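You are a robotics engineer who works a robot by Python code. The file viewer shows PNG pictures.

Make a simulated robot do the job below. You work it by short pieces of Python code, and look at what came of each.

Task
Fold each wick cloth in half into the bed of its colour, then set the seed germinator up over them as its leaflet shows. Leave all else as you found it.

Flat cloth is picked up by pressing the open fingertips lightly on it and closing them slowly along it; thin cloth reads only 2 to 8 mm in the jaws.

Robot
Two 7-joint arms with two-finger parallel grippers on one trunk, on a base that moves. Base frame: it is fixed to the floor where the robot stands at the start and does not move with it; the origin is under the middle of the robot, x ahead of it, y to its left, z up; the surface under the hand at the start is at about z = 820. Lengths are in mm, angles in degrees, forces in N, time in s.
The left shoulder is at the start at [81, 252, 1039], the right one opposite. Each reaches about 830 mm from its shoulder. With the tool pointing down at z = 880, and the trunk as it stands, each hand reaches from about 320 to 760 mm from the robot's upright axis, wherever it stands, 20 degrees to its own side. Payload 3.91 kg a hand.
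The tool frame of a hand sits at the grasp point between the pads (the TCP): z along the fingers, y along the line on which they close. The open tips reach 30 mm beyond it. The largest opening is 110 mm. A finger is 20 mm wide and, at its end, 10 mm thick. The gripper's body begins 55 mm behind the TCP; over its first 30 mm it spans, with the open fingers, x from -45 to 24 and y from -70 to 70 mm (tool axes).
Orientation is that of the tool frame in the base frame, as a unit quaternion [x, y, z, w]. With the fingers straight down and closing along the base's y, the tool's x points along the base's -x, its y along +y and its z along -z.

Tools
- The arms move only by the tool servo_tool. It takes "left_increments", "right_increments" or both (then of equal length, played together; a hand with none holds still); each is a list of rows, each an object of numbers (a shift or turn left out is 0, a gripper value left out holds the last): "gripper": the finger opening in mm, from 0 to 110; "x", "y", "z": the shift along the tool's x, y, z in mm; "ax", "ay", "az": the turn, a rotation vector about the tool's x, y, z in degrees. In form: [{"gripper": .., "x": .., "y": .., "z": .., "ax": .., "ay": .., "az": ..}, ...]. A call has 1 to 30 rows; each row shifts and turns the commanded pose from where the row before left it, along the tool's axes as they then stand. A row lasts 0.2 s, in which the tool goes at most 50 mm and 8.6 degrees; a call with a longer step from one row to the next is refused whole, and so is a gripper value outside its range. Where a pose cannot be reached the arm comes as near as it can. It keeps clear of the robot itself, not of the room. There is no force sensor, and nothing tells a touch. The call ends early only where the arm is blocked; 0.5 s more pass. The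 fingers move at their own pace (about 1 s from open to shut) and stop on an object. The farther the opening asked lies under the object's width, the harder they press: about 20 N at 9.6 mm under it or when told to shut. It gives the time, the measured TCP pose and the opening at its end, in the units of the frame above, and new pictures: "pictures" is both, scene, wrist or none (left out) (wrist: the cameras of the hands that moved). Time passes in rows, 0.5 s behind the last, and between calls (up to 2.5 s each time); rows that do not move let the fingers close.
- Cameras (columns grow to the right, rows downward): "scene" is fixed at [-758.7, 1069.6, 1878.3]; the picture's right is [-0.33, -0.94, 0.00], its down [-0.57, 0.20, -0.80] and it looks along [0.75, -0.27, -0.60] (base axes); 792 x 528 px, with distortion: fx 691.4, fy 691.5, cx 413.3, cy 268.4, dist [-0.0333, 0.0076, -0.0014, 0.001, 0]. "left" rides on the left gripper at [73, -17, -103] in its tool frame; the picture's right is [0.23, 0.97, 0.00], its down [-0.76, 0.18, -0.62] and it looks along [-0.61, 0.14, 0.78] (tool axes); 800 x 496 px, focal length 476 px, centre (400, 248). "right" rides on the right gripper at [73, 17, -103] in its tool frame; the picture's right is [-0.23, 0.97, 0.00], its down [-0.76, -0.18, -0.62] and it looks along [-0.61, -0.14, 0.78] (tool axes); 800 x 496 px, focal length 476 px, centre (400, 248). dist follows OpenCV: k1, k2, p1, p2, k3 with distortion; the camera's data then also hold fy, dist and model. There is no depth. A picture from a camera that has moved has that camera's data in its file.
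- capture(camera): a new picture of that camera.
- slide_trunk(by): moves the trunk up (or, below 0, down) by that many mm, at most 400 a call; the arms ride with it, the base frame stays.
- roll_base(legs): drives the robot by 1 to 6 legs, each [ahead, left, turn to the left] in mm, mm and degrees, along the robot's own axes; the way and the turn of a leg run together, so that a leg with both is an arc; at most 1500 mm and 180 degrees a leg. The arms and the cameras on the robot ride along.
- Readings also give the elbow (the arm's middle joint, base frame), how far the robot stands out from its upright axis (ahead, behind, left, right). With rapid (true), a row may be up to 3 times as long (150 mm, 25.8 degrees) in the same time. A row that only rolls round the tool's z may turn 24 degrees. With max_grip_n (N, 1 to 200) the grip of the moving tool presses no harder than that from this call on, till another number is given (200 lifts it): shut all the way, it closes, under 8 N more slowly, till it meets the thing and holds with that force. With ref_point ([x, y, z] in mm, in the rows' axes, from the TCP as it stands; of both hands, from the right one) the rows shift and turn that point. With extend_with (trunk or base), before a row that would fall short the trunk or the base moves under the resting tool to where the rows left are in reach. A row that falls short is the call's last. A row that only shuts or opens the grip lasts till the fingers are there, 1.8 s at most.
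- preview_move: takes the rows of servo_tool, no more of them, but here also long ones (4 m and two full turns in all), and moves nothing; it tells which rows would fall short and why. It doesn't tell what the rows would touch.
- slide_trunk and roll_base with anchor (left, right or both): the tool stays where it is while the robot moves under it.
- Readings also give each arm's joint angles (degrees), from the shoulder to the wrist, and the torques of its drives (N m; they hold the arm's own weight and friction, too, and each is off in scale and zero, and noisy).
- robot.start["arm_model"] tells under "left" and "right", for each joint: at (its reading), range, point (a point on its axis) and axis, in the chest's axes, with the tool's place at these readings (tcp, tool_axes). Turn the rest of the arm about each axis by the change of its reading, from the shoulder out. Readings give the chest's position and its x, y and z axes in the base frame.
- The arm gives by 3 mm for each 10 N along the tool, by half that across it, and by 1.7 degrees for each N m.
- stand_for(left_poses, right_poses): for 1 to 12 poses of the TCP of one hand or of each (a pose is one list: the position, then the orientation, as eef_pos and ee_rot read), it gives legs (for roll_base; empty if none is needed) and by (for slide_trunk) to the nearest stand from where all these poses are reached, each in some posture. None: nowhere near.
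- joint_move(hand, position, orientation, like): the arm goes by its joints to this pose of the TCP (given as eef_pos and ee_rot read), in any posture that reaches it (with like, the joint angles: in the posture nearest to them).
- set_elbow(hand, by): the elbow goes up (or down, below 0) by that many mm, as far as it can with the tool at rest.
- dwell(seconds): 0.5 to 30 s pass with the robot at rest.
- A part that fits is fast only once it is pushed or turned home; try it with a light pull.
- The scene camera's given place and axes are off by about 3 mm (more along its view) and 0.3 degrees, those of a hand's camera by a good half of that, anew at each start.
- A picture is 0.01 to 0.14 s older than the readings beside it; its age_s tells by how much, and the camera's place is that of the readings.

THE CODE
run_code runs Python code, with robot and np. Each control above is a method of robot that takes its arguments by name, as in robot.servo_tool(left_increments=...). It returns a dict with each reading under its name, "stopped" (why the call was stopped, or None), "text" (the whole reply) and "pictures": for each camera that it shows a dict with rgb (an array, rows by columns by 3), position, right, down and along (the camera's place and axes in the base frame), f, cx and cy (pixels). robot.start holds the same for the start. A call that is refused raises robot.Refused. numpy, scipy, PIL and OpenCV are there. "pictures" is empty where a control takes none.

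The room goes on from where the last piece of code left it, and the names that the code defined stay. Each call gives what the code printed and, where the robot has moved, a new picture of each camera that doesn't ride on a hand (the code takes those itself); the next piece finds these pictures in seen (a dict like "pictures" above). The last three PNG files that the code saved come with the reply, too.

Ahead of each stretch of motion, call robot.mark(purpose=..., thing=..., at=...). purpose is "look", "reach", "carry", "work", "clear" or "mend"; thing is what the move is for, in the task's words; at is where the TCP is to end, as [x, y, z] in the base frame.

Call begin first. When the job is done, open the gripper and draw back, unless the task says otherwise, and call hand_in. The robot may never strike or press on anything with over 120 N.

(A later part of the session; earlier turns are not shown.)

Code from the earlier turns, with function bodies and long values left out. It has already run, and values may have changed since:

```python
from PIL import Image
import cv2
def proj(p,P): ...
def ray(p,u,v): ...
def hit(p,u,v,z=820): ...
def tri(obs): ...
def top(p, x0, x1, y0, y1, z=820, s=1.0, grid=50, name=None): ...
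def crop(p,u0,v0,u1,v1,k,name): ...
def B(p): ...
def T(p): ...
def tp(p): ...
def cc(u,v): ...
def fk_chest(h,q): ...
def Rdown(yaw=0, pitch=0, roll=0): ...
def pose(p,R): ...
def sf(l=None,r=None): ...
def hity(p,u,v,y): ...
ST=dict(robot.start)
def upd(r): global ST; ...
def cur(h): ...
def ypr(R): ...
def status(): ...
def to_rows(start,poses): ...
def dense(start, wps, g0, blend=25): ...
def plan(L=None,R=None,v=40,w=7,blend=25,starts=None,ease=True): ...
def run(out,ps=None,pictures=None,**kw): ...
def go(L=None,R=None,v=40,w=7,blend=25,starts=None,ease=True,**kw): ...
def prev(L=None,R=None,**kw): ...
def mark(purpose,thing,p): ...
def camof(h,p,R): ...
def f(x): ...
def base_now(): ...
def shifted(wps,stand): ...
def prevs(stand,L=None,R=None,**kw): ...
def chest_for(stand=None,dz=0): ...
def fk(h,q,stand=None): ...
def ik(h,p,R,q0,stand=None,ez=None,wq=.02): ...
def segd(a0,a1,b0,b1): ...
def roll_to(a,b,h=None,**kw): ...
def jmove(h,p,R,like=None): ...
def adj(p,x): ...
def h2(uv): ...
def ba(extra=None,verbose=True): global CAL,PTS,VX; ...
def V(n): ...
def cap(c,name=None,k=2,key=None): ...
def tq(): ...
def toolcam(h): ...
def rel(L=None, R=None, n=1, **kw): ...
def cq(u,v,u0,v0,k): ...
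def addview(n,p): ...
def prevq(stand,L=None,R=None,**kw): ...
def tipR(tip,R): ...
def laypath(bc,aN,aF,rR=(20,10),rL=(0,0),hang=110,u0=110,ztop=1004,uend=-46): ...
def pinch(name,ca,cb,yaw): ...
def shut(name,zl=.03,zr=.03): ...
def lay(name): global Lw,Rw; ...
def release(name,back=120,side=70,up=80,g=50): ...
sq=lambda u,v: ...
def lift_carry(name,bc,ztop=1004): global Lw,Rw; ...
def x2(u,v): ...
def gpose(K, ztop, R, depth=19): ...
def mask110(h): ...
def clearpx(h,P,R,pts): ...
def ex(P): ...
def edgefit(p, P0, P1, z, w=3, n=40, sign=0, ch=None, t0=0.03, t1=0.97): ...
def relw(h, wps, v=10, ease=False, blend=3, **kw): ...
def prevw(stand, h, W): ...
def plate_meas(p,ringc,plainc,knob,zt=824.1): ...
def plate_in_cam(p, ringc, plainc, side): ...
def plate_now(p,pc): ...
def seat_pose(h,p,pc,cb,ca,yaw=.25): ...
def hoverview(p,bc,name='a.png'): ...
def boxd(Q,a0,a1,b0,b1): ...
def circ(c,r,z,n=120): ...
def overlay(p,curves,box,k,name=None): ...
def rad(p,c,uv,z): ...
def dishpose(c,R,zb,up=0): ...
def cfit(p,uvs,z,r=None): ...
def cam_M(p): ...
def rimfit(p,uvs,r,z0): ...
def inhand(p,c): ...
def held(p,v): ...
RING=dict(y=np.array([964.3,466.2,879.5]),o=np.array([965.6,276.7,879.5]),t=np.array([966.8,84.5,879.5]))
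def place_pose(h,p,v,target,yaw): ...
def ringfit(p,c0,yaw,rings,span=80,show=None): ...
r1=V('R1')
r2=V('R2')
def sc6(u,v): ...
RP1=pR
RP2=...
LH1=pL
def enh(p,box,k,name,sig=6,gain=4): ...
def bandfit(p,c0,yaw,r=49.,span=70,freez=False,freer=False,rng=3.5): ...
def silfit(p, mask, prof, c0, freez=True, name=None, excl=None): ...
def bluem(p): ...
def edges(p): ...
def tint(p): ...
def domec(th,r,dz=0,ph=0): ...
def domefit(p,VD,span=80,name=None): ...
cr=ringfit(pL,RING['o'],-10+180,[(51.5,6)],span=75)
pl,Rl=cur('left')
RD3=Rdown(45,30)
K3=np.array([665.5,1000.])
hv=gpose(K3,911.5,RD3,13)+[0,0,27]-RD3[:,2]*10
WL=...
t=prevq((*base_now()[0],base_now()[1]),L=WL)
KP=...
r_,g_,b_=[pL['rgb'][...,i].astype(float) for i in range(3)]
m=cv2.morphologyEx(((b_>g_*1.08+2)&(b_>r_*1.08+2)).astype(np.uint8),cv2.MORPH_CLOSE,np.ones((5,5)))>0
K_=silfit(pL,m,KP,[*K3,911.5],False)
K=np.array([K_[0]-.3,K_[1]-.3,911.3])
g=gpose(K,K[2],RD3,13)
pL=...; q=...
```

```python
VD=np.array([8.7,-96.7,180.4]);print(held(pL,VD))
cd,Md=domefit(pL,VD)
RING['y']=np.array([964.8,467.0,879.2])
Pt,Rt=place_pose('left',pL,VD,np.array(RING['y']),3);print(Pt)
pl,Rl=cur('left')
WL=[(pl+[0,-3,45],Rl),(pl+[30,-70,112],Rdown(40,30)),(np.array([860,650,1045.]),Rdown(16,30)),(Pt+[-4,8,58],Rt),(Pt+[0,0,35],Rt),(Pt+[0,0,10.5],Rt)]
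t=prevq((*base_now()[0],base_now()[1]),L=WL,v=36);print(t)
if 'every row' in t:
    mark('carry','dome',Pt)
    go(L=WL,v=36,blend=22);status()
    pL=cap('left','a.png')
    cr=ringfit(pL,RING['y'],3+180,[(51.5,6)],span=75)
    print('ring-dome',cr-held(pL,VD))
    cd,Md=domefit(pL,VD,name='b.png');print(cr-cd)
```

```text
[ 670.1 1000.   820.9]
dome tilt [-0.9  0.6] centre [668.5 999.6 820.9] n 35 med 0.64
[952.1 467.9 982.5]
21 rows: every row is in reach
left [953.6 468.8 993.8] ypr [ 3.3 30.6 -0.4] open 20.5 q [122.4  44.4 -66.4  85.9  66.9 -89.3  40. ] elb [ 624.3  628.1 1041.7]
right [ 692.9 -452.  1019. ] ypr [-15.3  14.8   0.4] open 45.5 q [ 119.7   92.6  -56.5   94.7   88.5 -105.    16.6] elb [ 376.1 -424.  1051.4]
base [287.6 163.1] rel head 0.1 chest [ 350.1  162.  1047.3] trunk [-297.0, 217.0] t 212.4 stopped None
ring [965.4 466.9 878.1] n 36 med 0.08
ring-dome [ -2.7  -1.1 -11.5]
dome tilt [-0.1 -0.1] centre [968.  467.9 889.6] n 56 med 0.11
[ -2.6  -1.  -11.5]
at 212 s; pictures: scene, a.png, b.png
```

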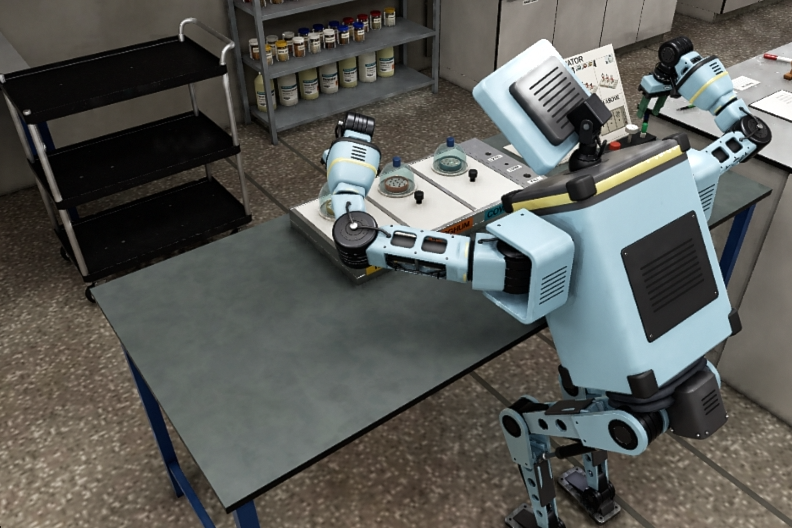

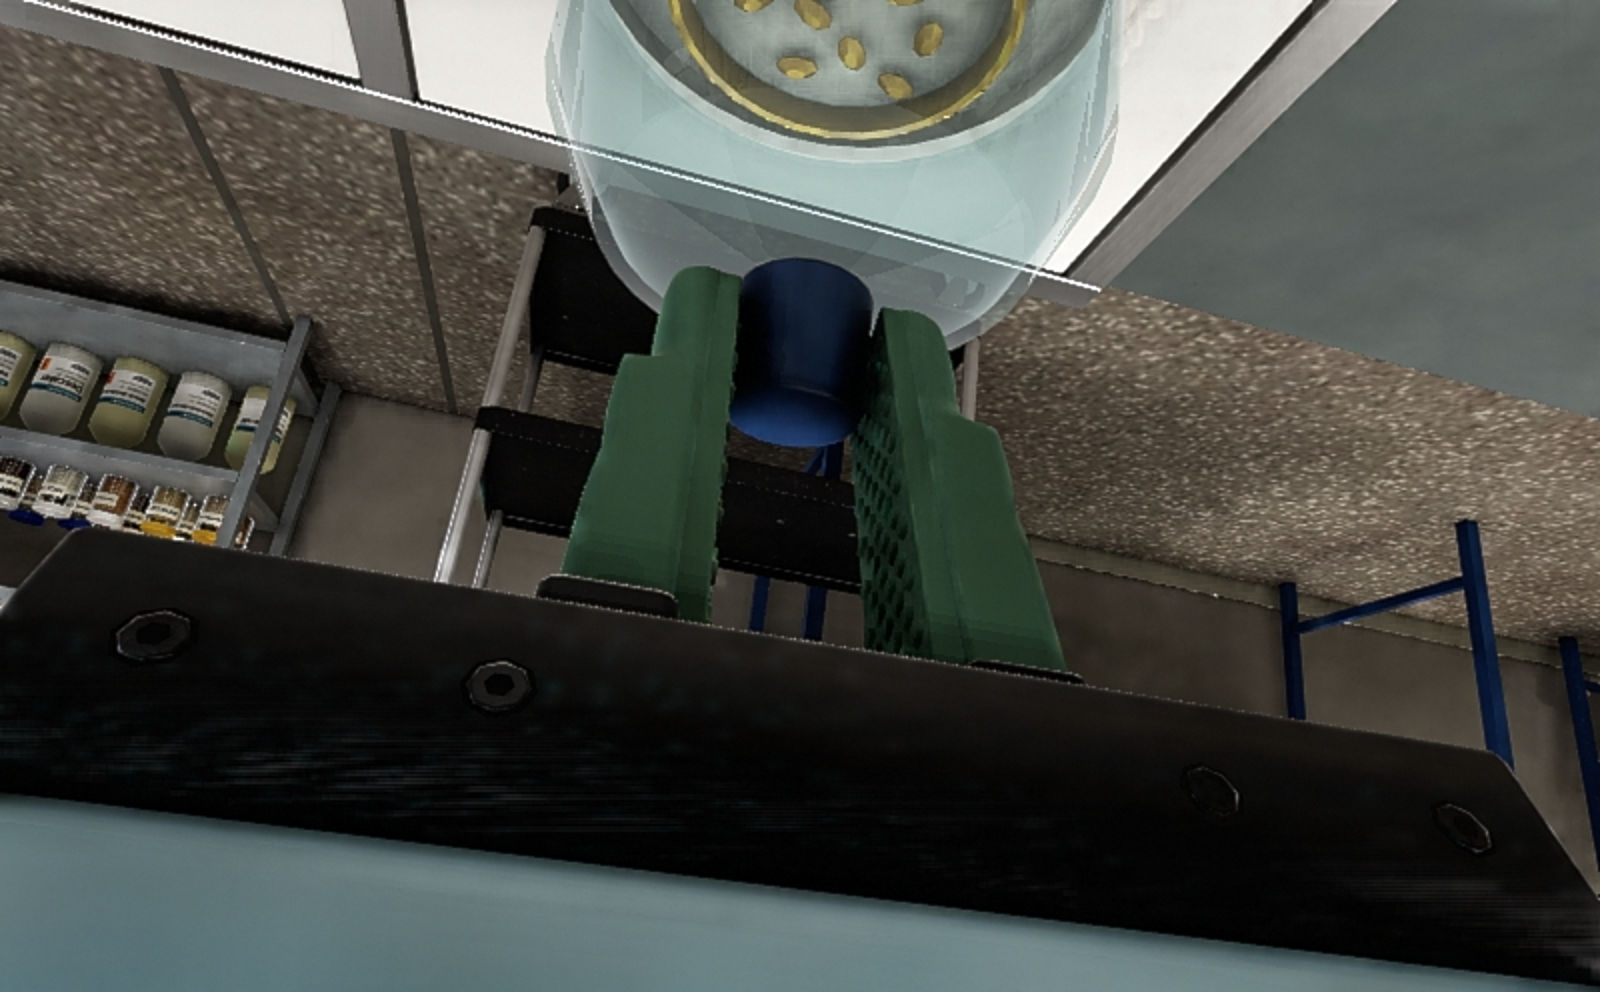

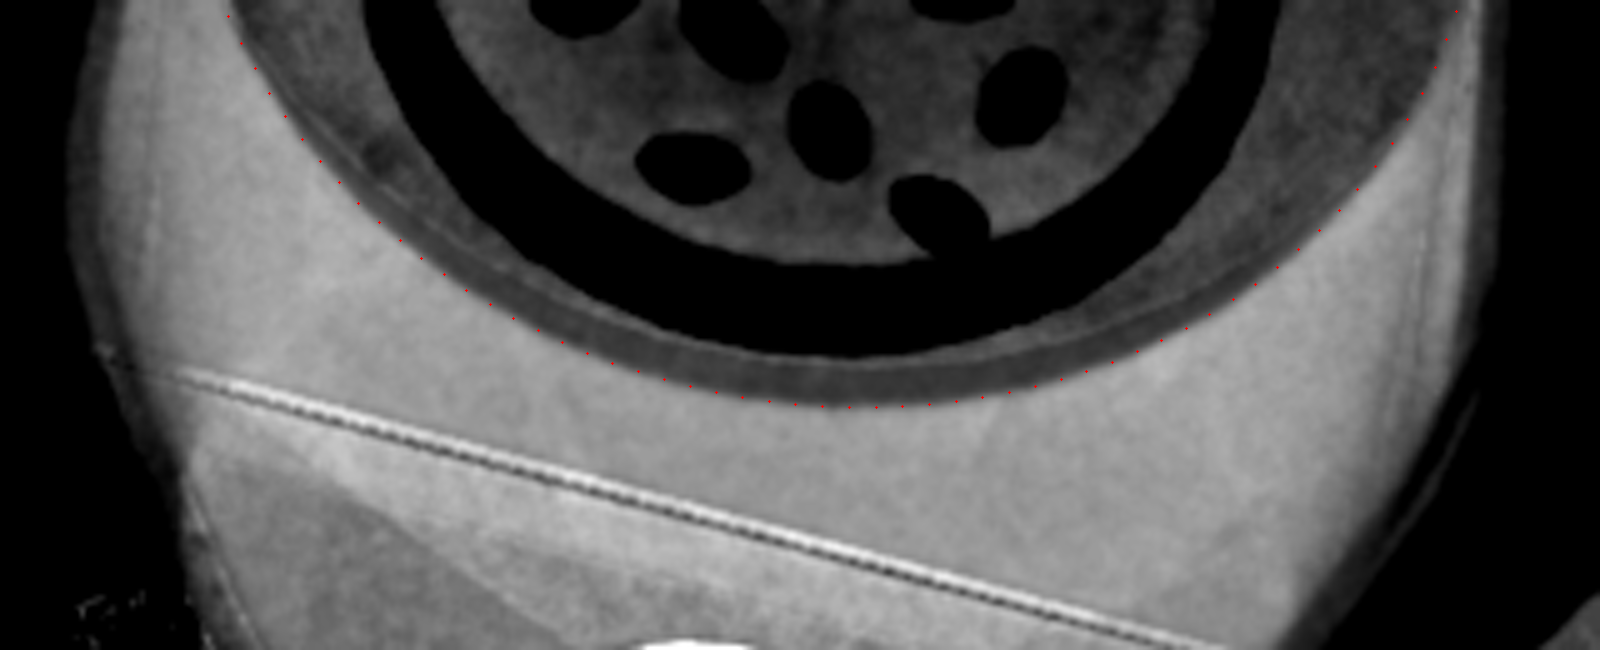

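```python
d=cr-cd
relw('left',[((d[0]*.9,d[1]*.9,-4.0),0)],v=2.6,blend=.1)
status()
pL=cap('left')
cr=ringfit(pL,RING['y'],3+180,[(51.5,6)],span=75)
d=cr-held(pL,VD);print('ring-dome',d)
overlay(pL,[(circ(cr,51.5,cr[2]+6),(255,0,0))],(260,0,580,130),5,'b.png')
```

```text
left [951.8 469.  989.1] ypr [ 3.3 30.6 -0.4] open 20.5 q [121.8  44.9 -66.4  86.8  66.7 -89.1  40.5] elb [ 620.6  628.2 1040.1]
right [ 693.  -451.9 1018.9] ypr [-15.1  14.6   0.4] open 45.5 q [ 119.6   92.6  -56.5   94.7   88.5 -105.    16.6] elb [ 376.1 -424.  1051.4]
base [287.6 163.1] rel head 0.1 chest [ 350.1  162.1 1047.3] trunk [-297.0, 217.0] t 213.1 stopped None
ring [964.5 467.  878.6] n 38 med 0.06
ring-dome [-0.5 -1.1 -7.3]
at 213 s; pictures: scene, b.png
```

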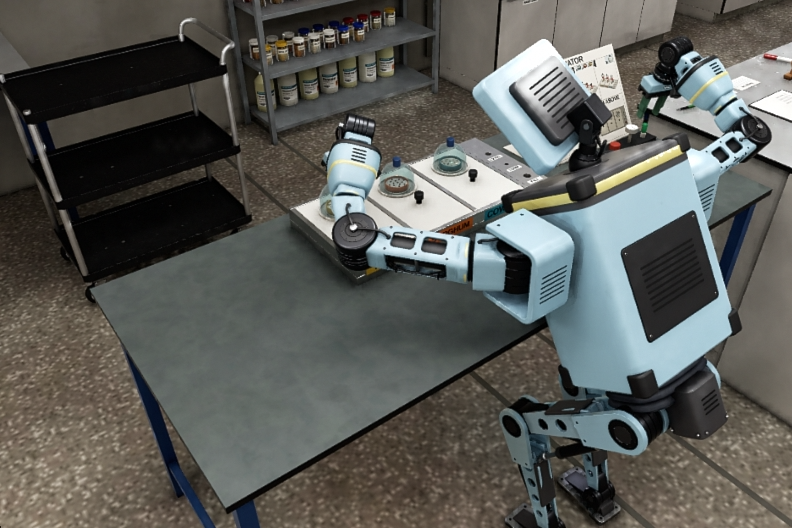

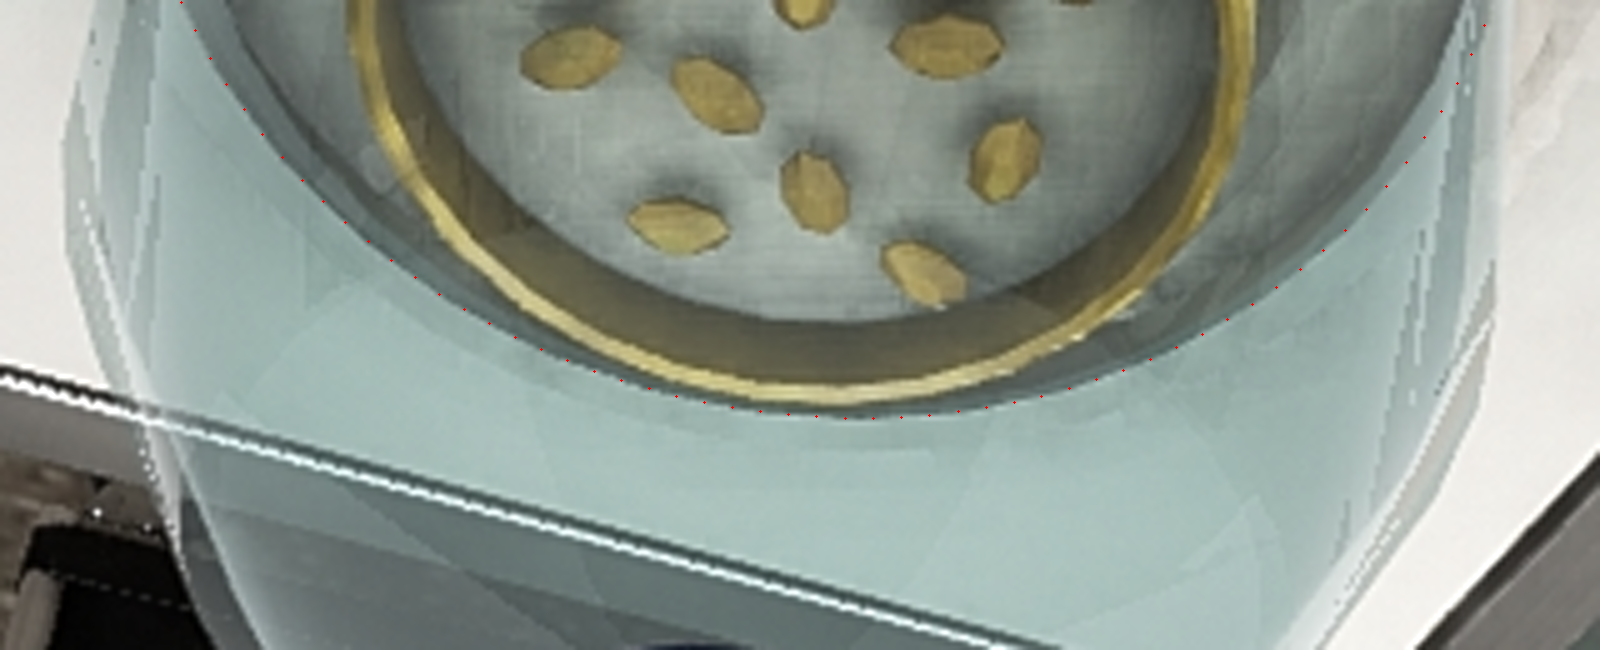

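```python
tq()
relw('left',[((-.6,-.9,-.2),0),((-.6,-.9,-3.5),0)],v=1.25,blend=.1)
tq()
pL=cap('left')
cr=ringfit(pL,RING['y'],3+180,[(51.5,6)],span=75)
d=cr-held(pL,VD);print('ring-dome',d)
if d[2]>-4.4:
    relw('left',[((0,0,d[2]-.2),0)],v=2.5,blend=.1);tq()
    pL=cap('left')
    cr=ringfit(pL,RING['y'],3+180,[(51.5,6)],span=75)
    d=cr-held(pL,VD);print('ring-dome',d)
status()
pL=cap('left','a.png')
```

```text
left tq [24.59, 0.51, 11.29, 0.86, -0.38, 0.61, 0.04]
right tq [5.95, 1.77, 6.94, -0.05, -0.09, 0.45, 0.27]
left tq [24.49, 0.63, 11.02, 0.8, -0.48, 0.71, 0.06]
right tq [6.22, 2.12, 7.05, -0.13, -0.07, 0.46, 0.22]
ring [965.5 466.5 879.7] n 39 med 0.06
ring-dome [ 0.5  0.9 -4.3]
left tq [24.18, 0.46, 10.89, 0.52, -0.43, 0.72, 0.0]
right tq [6.12, 2.19, 6.99, 0.16, -0.05, 0.49, 0.21]
ring [965.1 467.2 879.4] n 40 med 0.06
ring-dome [ 0.5  0.5 -0.2]
left [951.3 466.8 982.2] ypr [ 3.1 30.3 -0.4] open 20.5 q [121.   45.1 -66.4  87.6  66.3 -88.6  41.1] elb [ 620.7  630.6 1034.3]
right [ 692.8 -452.  1018.9] ypr [-15.1  14.6   0.4] open 45.5 q [ 119.6   92.6  -56.5   94.7   88.5 -105.    16.6] elb [ 376.1 -424.  1051.4]
base [287.6 163.1] rel head 0.1 chest [ 350.   162.  1047.3] trunk [-297.0, 217.0] t 214.9 stopped None
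at 215 s; pictures: scene, a.png
```

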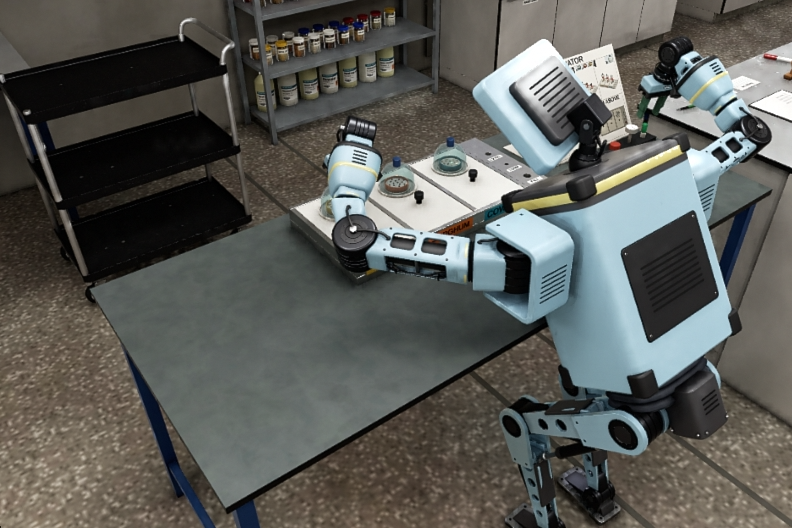

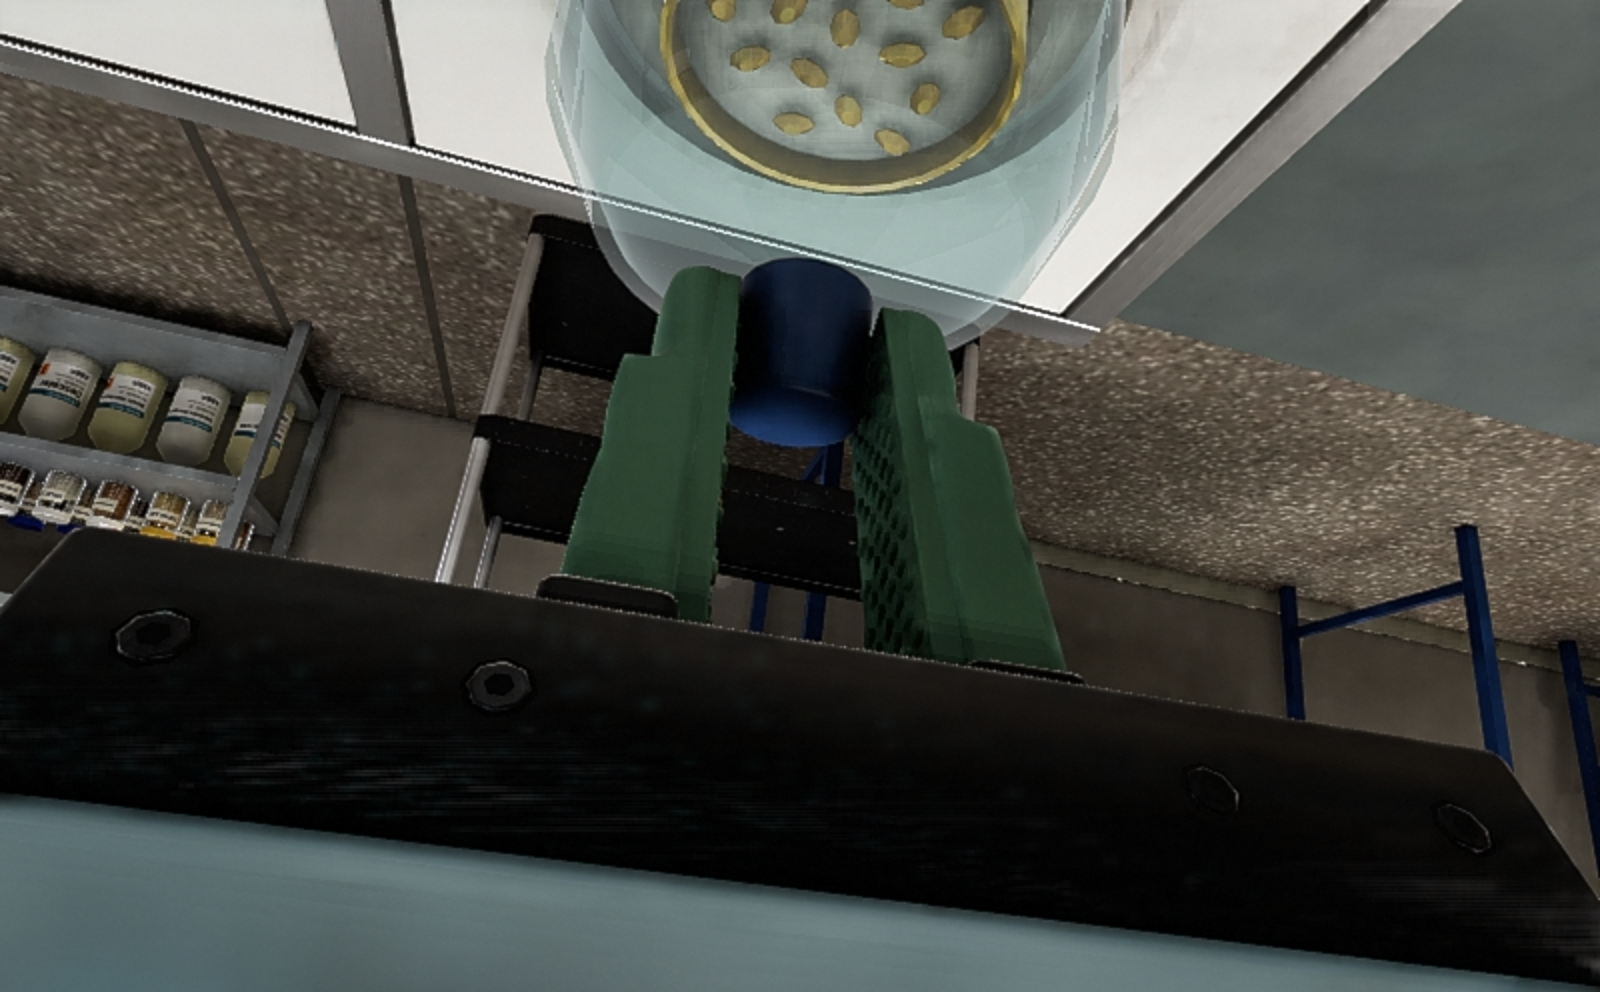

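```python
pR=cap('right');RP3=pR
print('stop',tri([(RP1,*h2((302,455))),(RP2,*h2((1050,113))),(r1,*h2((956,52))),(r2,*h2((139,93)))]))
print('dial',tri([(RP1,*h2((127,610))),(RP2,*h2((810,324))),(r1,*h2((774,176)))]))
print('tube top',tri([(RP1,*h2((20,640))),(r1,*h2((570,163)))]))
for a,b_ in (((321,329),None),((448,427),(1192,103))):
    if b_: print('rack corner',tri([(RP1,*h2(a)),(RP2,*h2(b_)),(r2,*h2((289,70)))]))
crop(RP1,0,170,200,340,7,'a.png');crop(RP2,260,0,580,200,5,'b.png');crop(r1,240,0,520,110,6,'c.png')
```

```text
stop (array([ 756.1, -405.3,  887.2]), [0.4219444757649396, 0.1525950898868763, 1.106064405922958, 1.5943785575856846])
dial (array([ 755.6, -475.3,  924.4]), [0.3077210929617604, 0.15928881719718146, 0.45597079206318664])
tube top (array([ 757.1, -544.6,  913.8]), [0.2817609910075299, 0.28176099100712754])
rack corner (array([ 783.4, -370.2,  871. ]), [0.8182523725972871, 0.5461391166800438, 0.5714471146922102])
at 215 s; pictures: a.png, b.png, c.png
```

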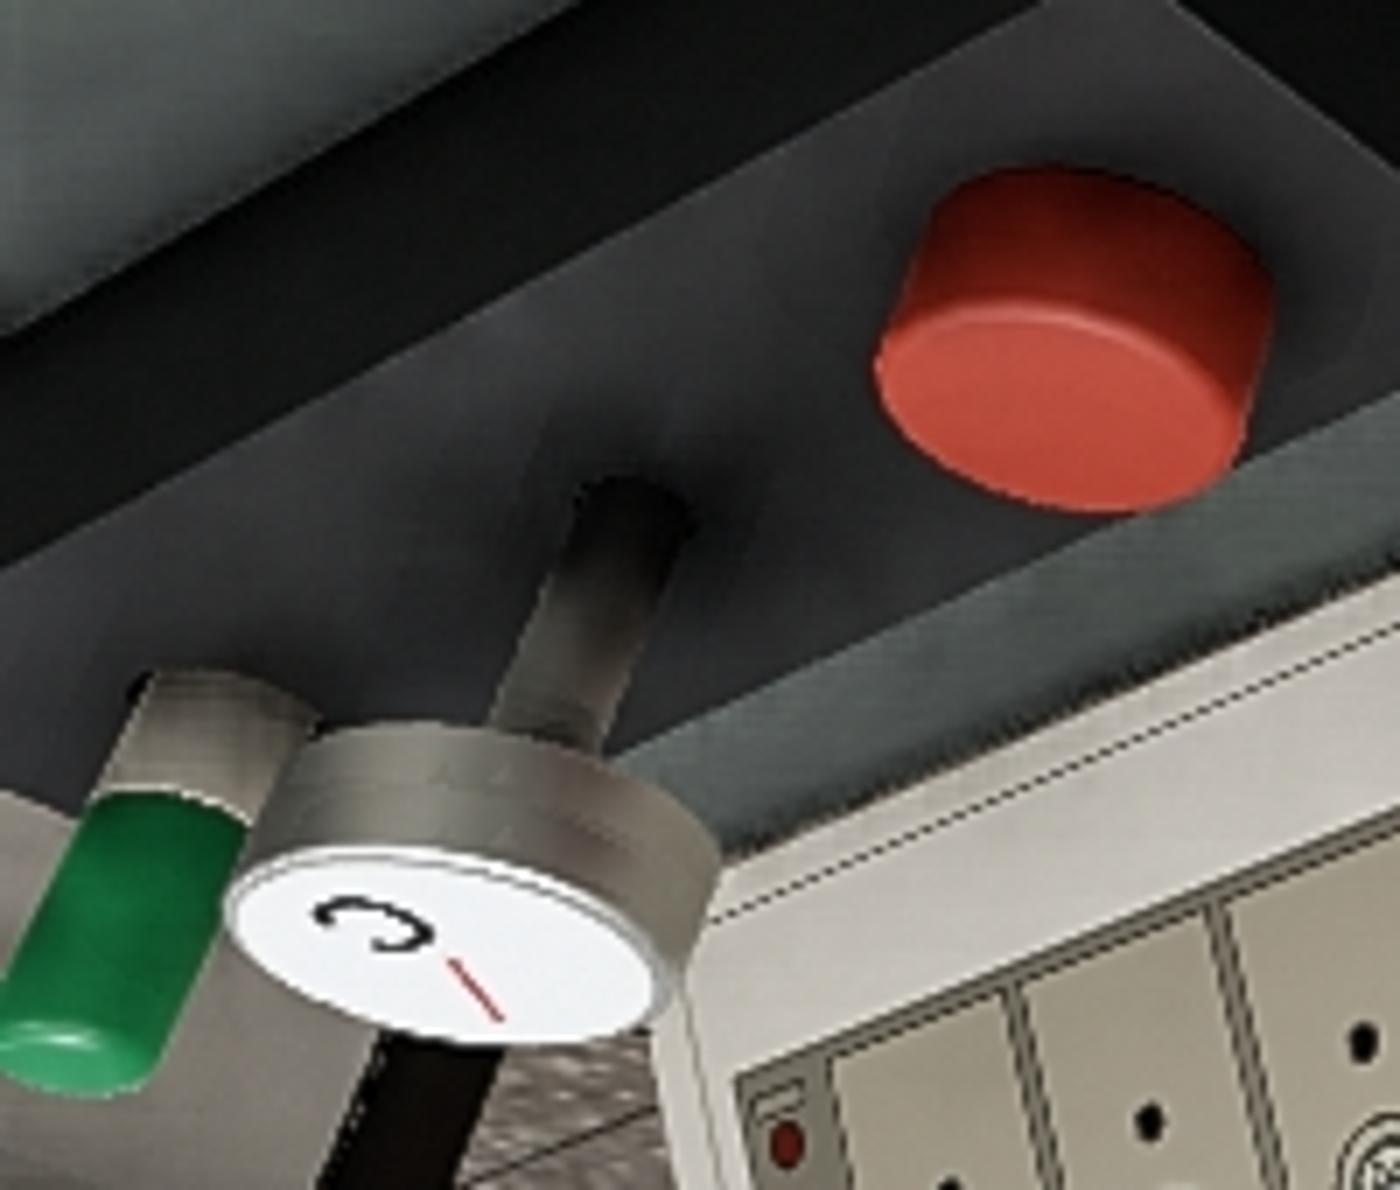

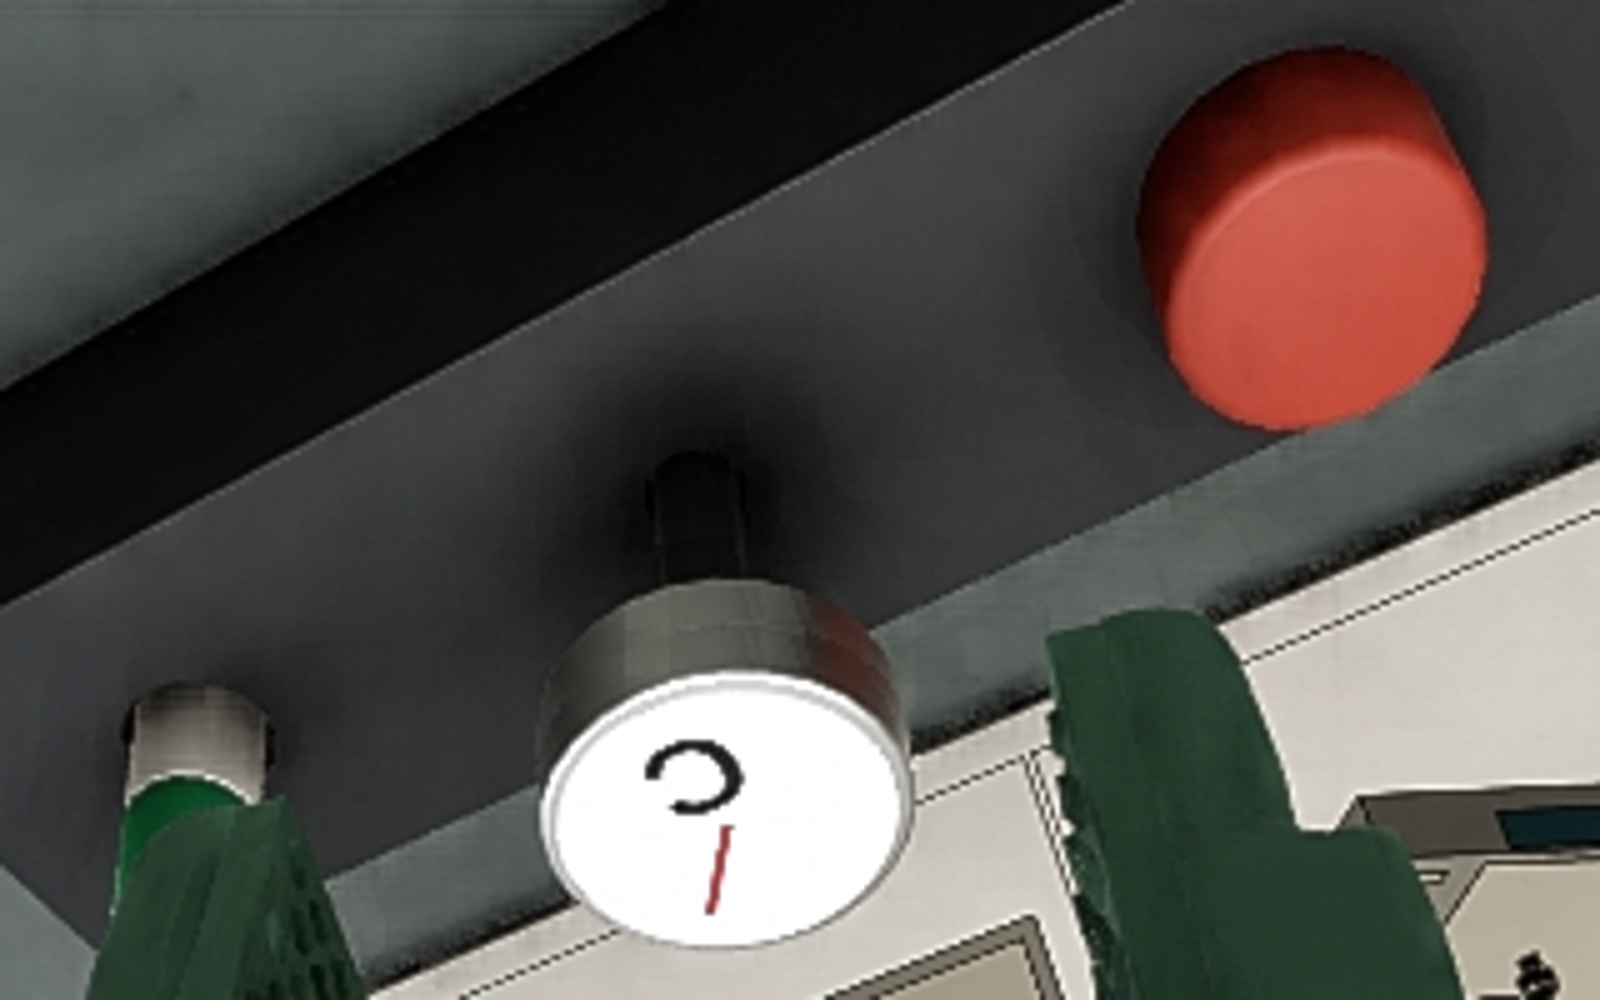

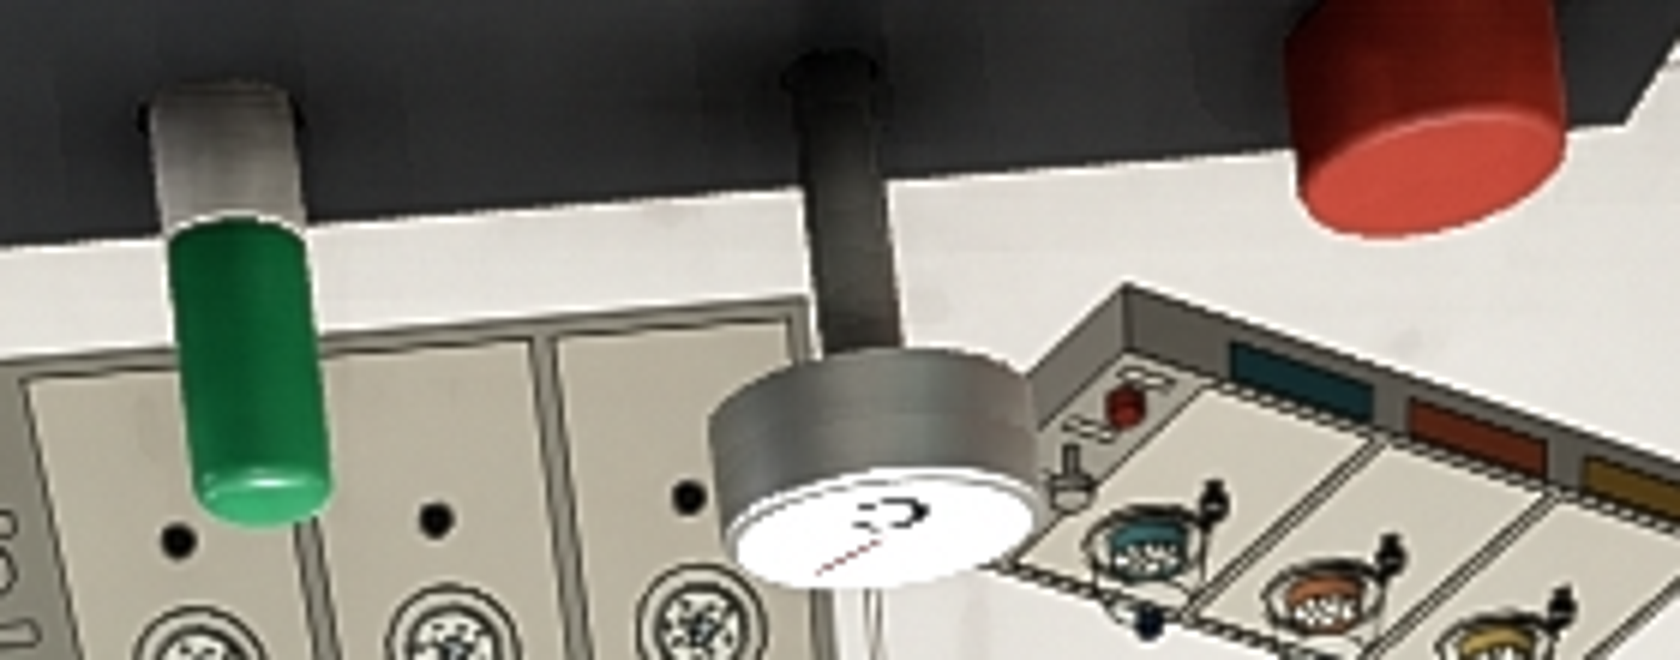

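```python
def rcrop(p,u0,v0,u1,v1,k):
    im=Image.fromarray(p['rgb'][v0:v1,u0:u1]);return im.resize((im.width*k,im.height*k),Image.BICUBIC).rotate(180)
A=rcrop(RP1,365,170,495,290,7);Bq=rcrop(r2,265,135,355,175,8);Cq=rcrop(r2,80,55,170,125,8)
W=Image.new('RGB',(1640,900));W.paste(A,(0,0));W.paste(Bq,(915,0));W.paste(Cq,(915,330));W.save('a.png')
top(RP1,760,990,-110,-10,880.3,6,10,'b.png')
top(LH1,920,990,-110,-10,880.3,10,10,'c.png')
print(hL,hT,hF)
```

```text
Traceback (most recent call last):
  File "code117", line 7, in <module>
    print(hL,hT,hF)
          ^^
NameError: name 'hL' is not defined
at 215 s; pictures: a.png, b.png, c.png
```

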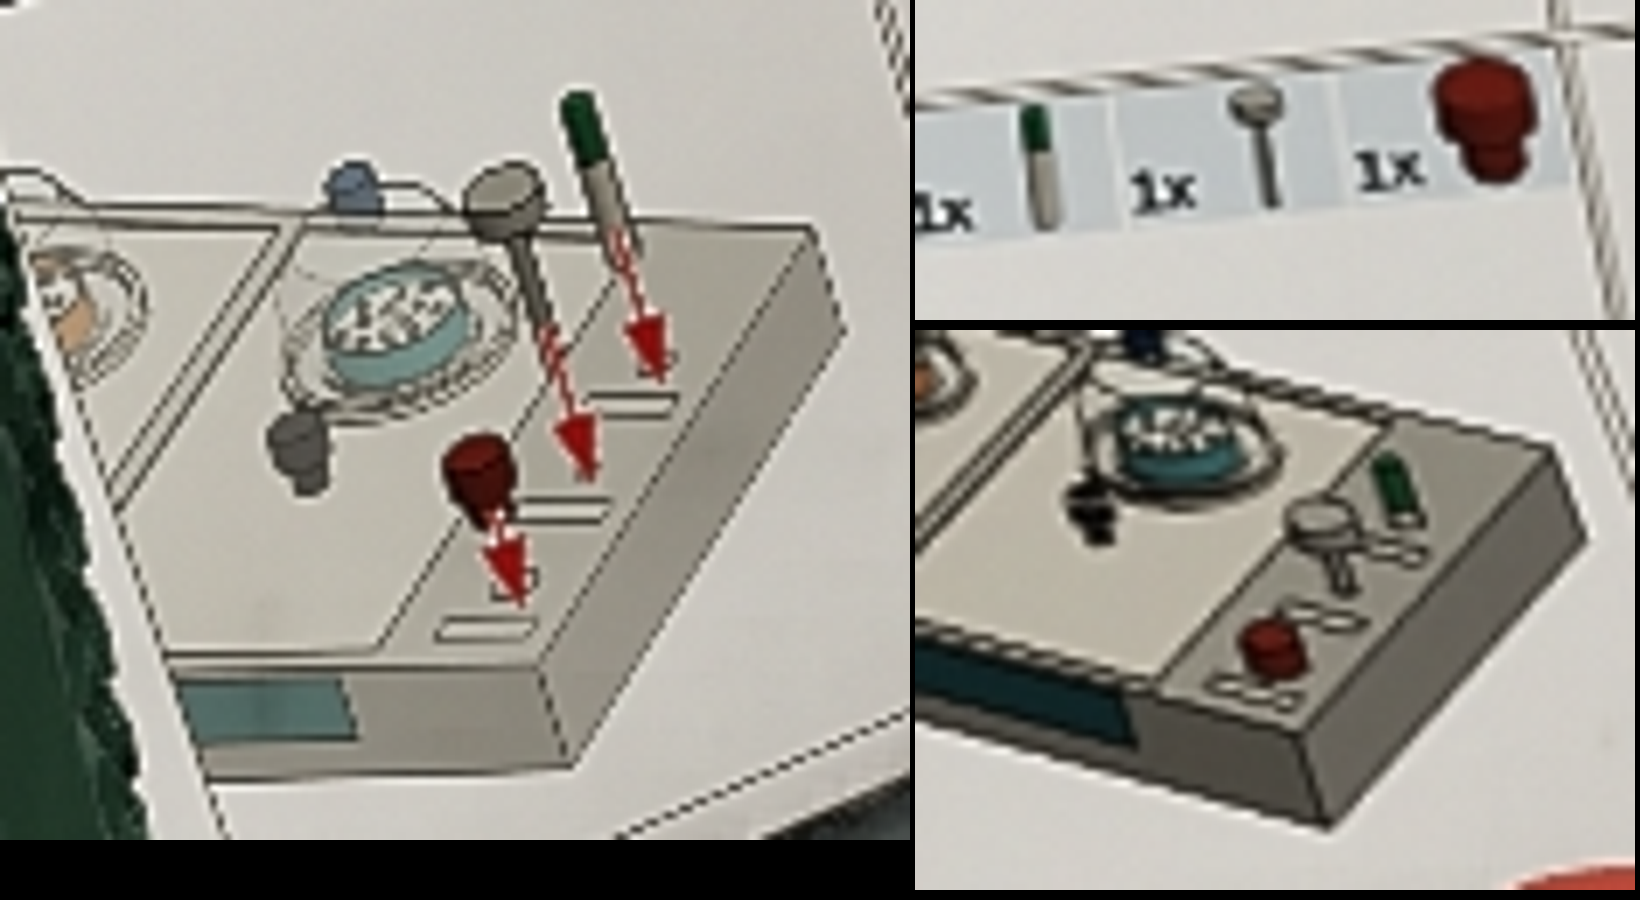

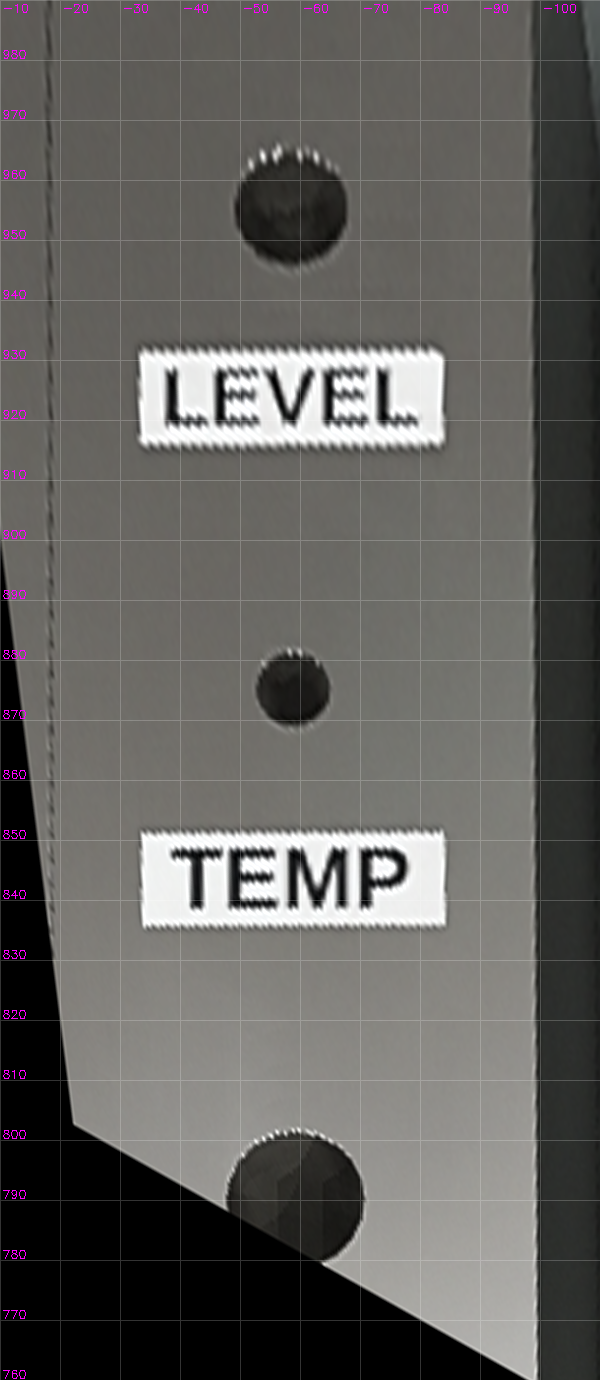

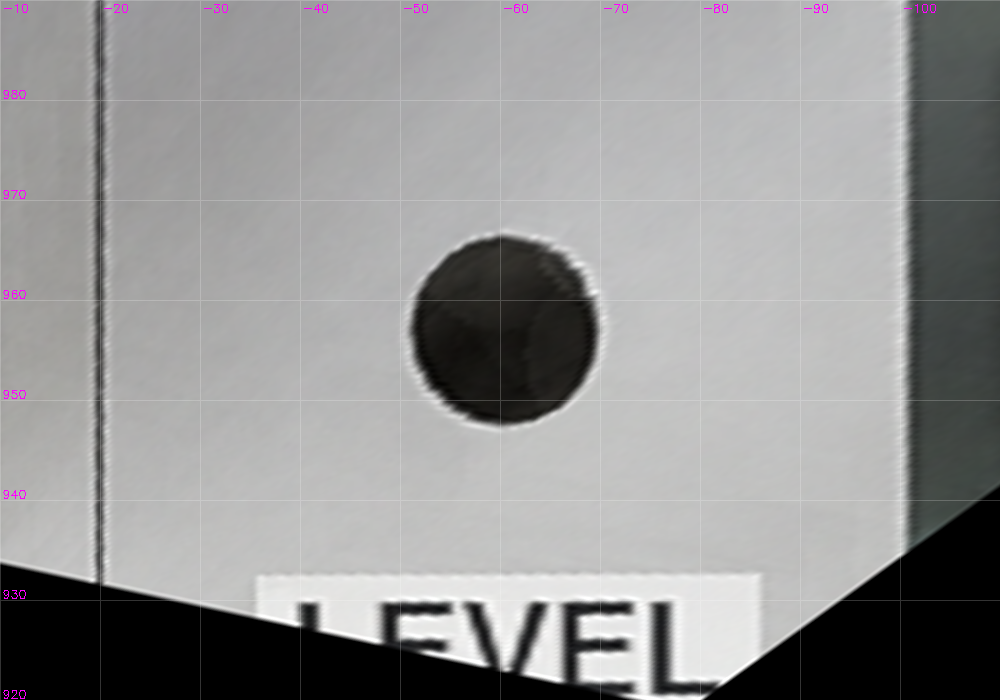

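```python
hL=np.array([956.,-59.2,880.3]);hT=np.array([875.5,-59.,880.3]);hF=np.array([790.3,-59.3,880.3])
TU=np.array([756.8,-544.8,914.]);TH=np.array([755.8,-475.2,924.4]);SP=np.array([756.,-405.3,887.2])
for P,yaw,pit in (((660,330,1010),-35,35),((680,300,1000),-40,35),((680,300,1000),-30,40),((650,360,1020),-30,35)):
    c=camof('left',np.array(P,float),Rdown(yaw,pit))
    pts=np.array([hL,hL+[0,0,40],hT,hT+[0,0,40],hF,RING['t'],RING['o']])
    print(P,yaw,pit,(proj(c,pts)*2).round().tolist())
```

```text
(660, 330, 1010) -35 35 [[449.0, 445.0], [434.0, 507.0], [343.0, 391.0], [322.0, 460.0], [192.0, 315.0], [653.0, 443.0], [993.0, 430.0]]
(680, 300, 1000) -40 35 [[527.0, 464.0], [513.0, 529.0], [418.0, 411.0], [399.0, 483.0], [265.0, 338.0], [736.0, 456.0], [1109.0, 430.0]]
(680, 300, 1000) -30 40 [[399.0, 360.0], [382.0, 428.0], [280.0, 298.0], [258.0, 375.0], [103.0, 205.0], [629.0, 370.0], [1005.0, 375.0]]
(650, 360, 1020) -30 35 [[354.0, 416.0], [336.0, 477.0], [244.0, 358.0], [221.0, 426.0], [88.0, 275.0], [559.0, 420.0], [883.0, 416.0]]
at 215 s; pictures: none, as the robot has not moved
```

```python
pl,Rl=cur('left');pr,Rr=cur('right')
RT1=Rdown(-20,15)
hv=gpose(TU,TU[2],RT1,20)+[0,0,24]-RT1[:,2]*10;print(hv)
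LP=(np.array([670,320,1005.]),Rdown(-33,38))
WL=[(pl+[-3,0,24],Rl,40),(pl+[-45,-5,50],Rl,40),(np.array([760,380,1020.]),Rdown(-20,35),40),LP+(40,)]
WR=[(pr+(hv-pr)*.05,Rr,45),(pr+(hv-pr)*[.2,.2,.1],Rdown(-16,15),43),(hv+[-8,8,22],RT1,38),(hv,RT1,36)]
t=prevq((*base_now()[0],base_now()[1]),L=WL,R=WR);print(t)
RT2=Rdown(8,15)
print(prevw((*base_now()[0],base_now()[1]),'right',[(hv,RT1),(hv-[0,0,35],RT1),(hv+[-10,10,80],RT1),(np.array([760,-200,1035.]),Rdown(-3,15)),(np.array([950,-60,1010.]),RT2),(np.array([950,-60,920.]),RT2)]))
mark('clear','dome',LP[0])
run(dict(left_increments=[dict(gripper=40)]))
pL=cap('left','b.png');DY=pL
cr=ringfit(pL,RING['y'],3+180,[(51.5,6)],span=75)
K=silfit(pL,bluem(pL),KP,[965,467,970.5]);print(K-cr)
if ST['left_opening']>34 and 'every row' in t:
    mark('reach','level tube',hv)
    go(L=WL,R=WR);status()
    pL=cap('left','c.png');pR=cap('right','a.png')
```

```text
[ 750.3 -542.5  956.6]
11 rows: left hand would fall short: row 10, 11 (row 10: joint 4 at its end (1 is at the shoulder); short by 12.0 mm and 1.0 degrees; the last pose is in reach with the trunk moved by -50.0 mm
every row is in reach
ring [965.4 467.2 878.8] n 40 med 0.08
sil [964.3 467.4 970.9] med px 1.33
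[-1.1  0.2 92.1]
at 216 s; pictures: scene, b.png
```

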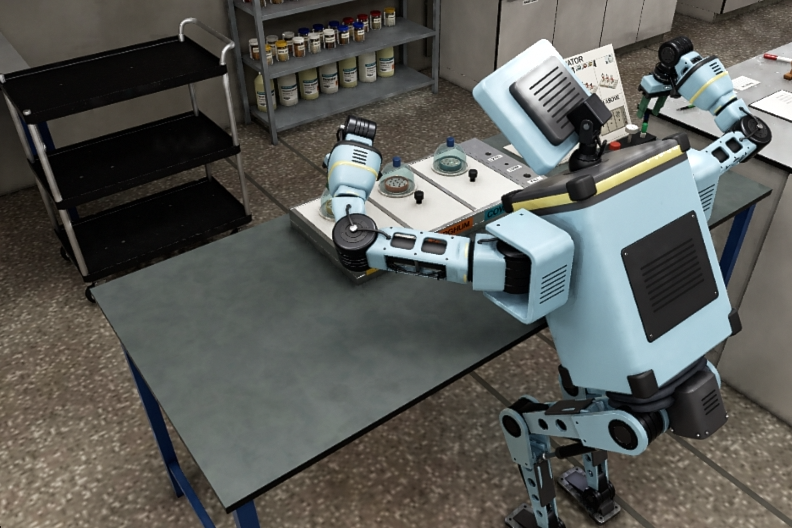

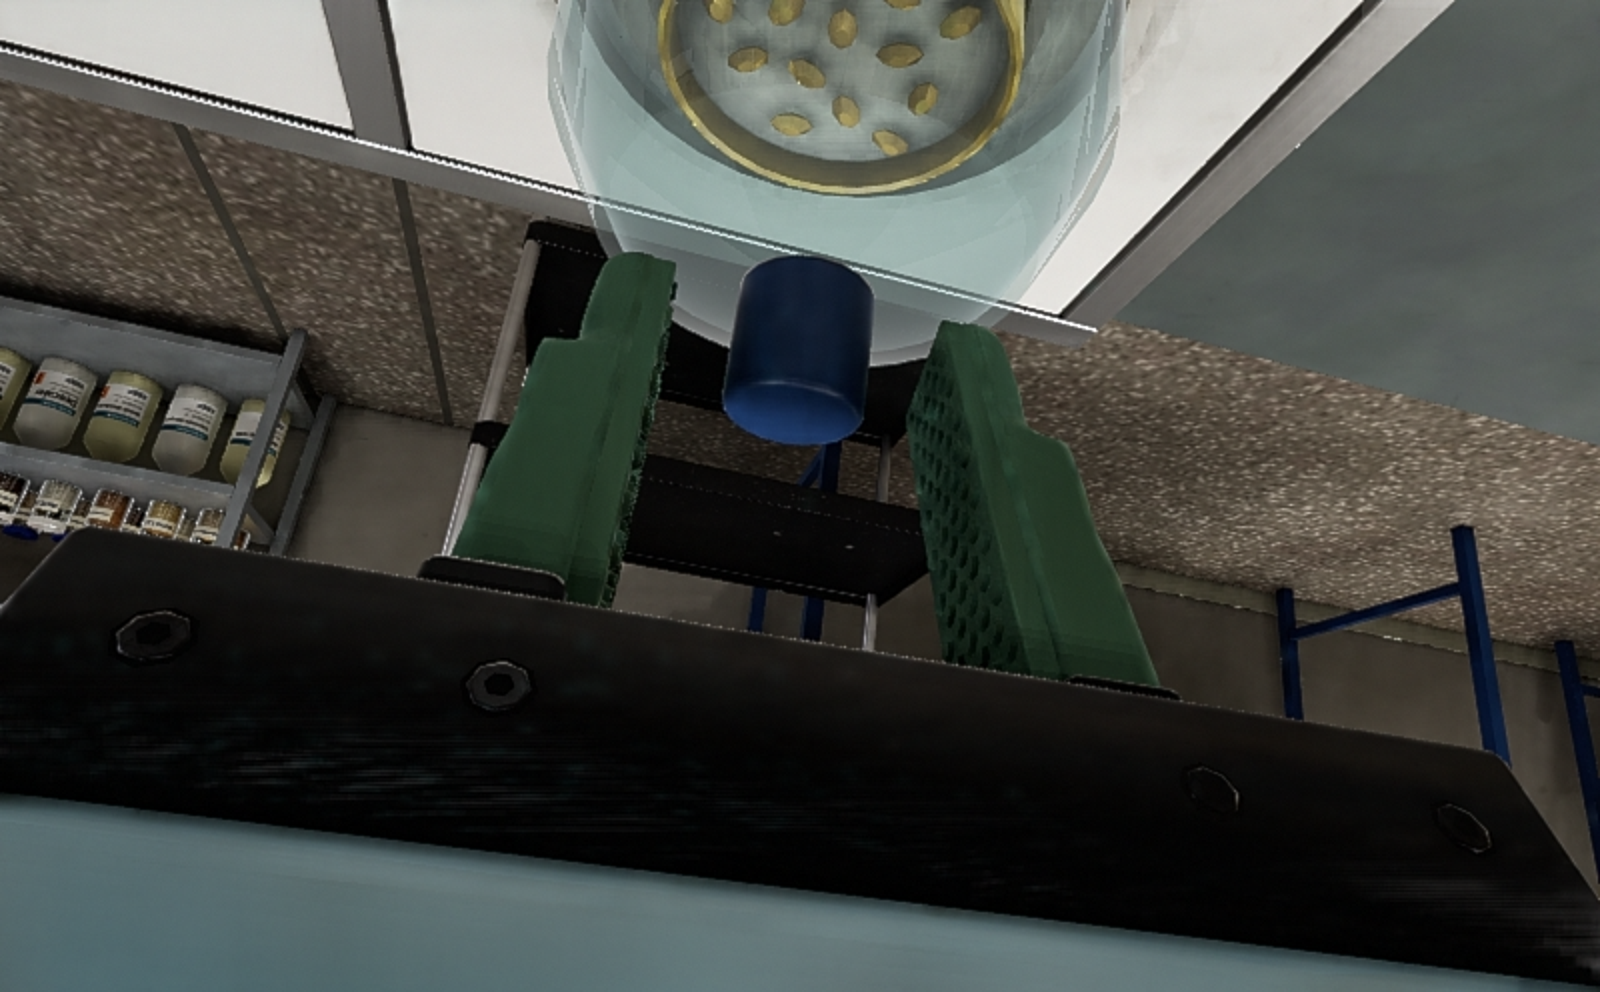

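```python
pl,Rl=cur('left')
LP=(np.array([705,335,1025.]),Rdown(-35,35))
print((proj(camof('left',*LP),pts)*2).round().tolist())
WL=[(pl+[-3,0,24],Rl,40),(pl+[-45,-5,50],Rl,40),(np.array([780,385,1030.]),Rdown(-22,34),40),LP+(40,)]
t=prevq((*base_now()[0],base_now()[1]),L=WL,R=WR);print(t)
if 'every row' in t:
    mark('reach','level tube',hv)
    go(L=WL,R=WR);status()
    pL=cap('left','c.png');pR=cap('right','a.png')
```

```text
[[393.0, 393.0], [375.0, 457.0], [271.0, 327.0], [248.0, 400.0], [97.0, 234.0], [604.0, 385.0], [961.0, 360.0]]
10 rows: every row is in reach
left [ 702.4  335.  1023.1] ypr [-35.1  35.2  -0.1] open 40.5 q [122.6  55.9 -55.  138.1  89.2 -89.1  46.8] elb [ 573.9  675.8 1048.5]
right [ 750.9 -543.4  957.3] ypr [-19.9  15.1   0.3] open 40.3 q [114.3  83.2 -58.7  69.   79.9 -94.9   3.8] elb [ 432.2 -419.  1039.7]
base [287.6 163.1] rel head 0.1 chest [ 350.   162.  1047.4] trunk [-297.0, 217.0] t 218.2 stopped None
at 218 s; pictures: scene, c.png, a.png
```

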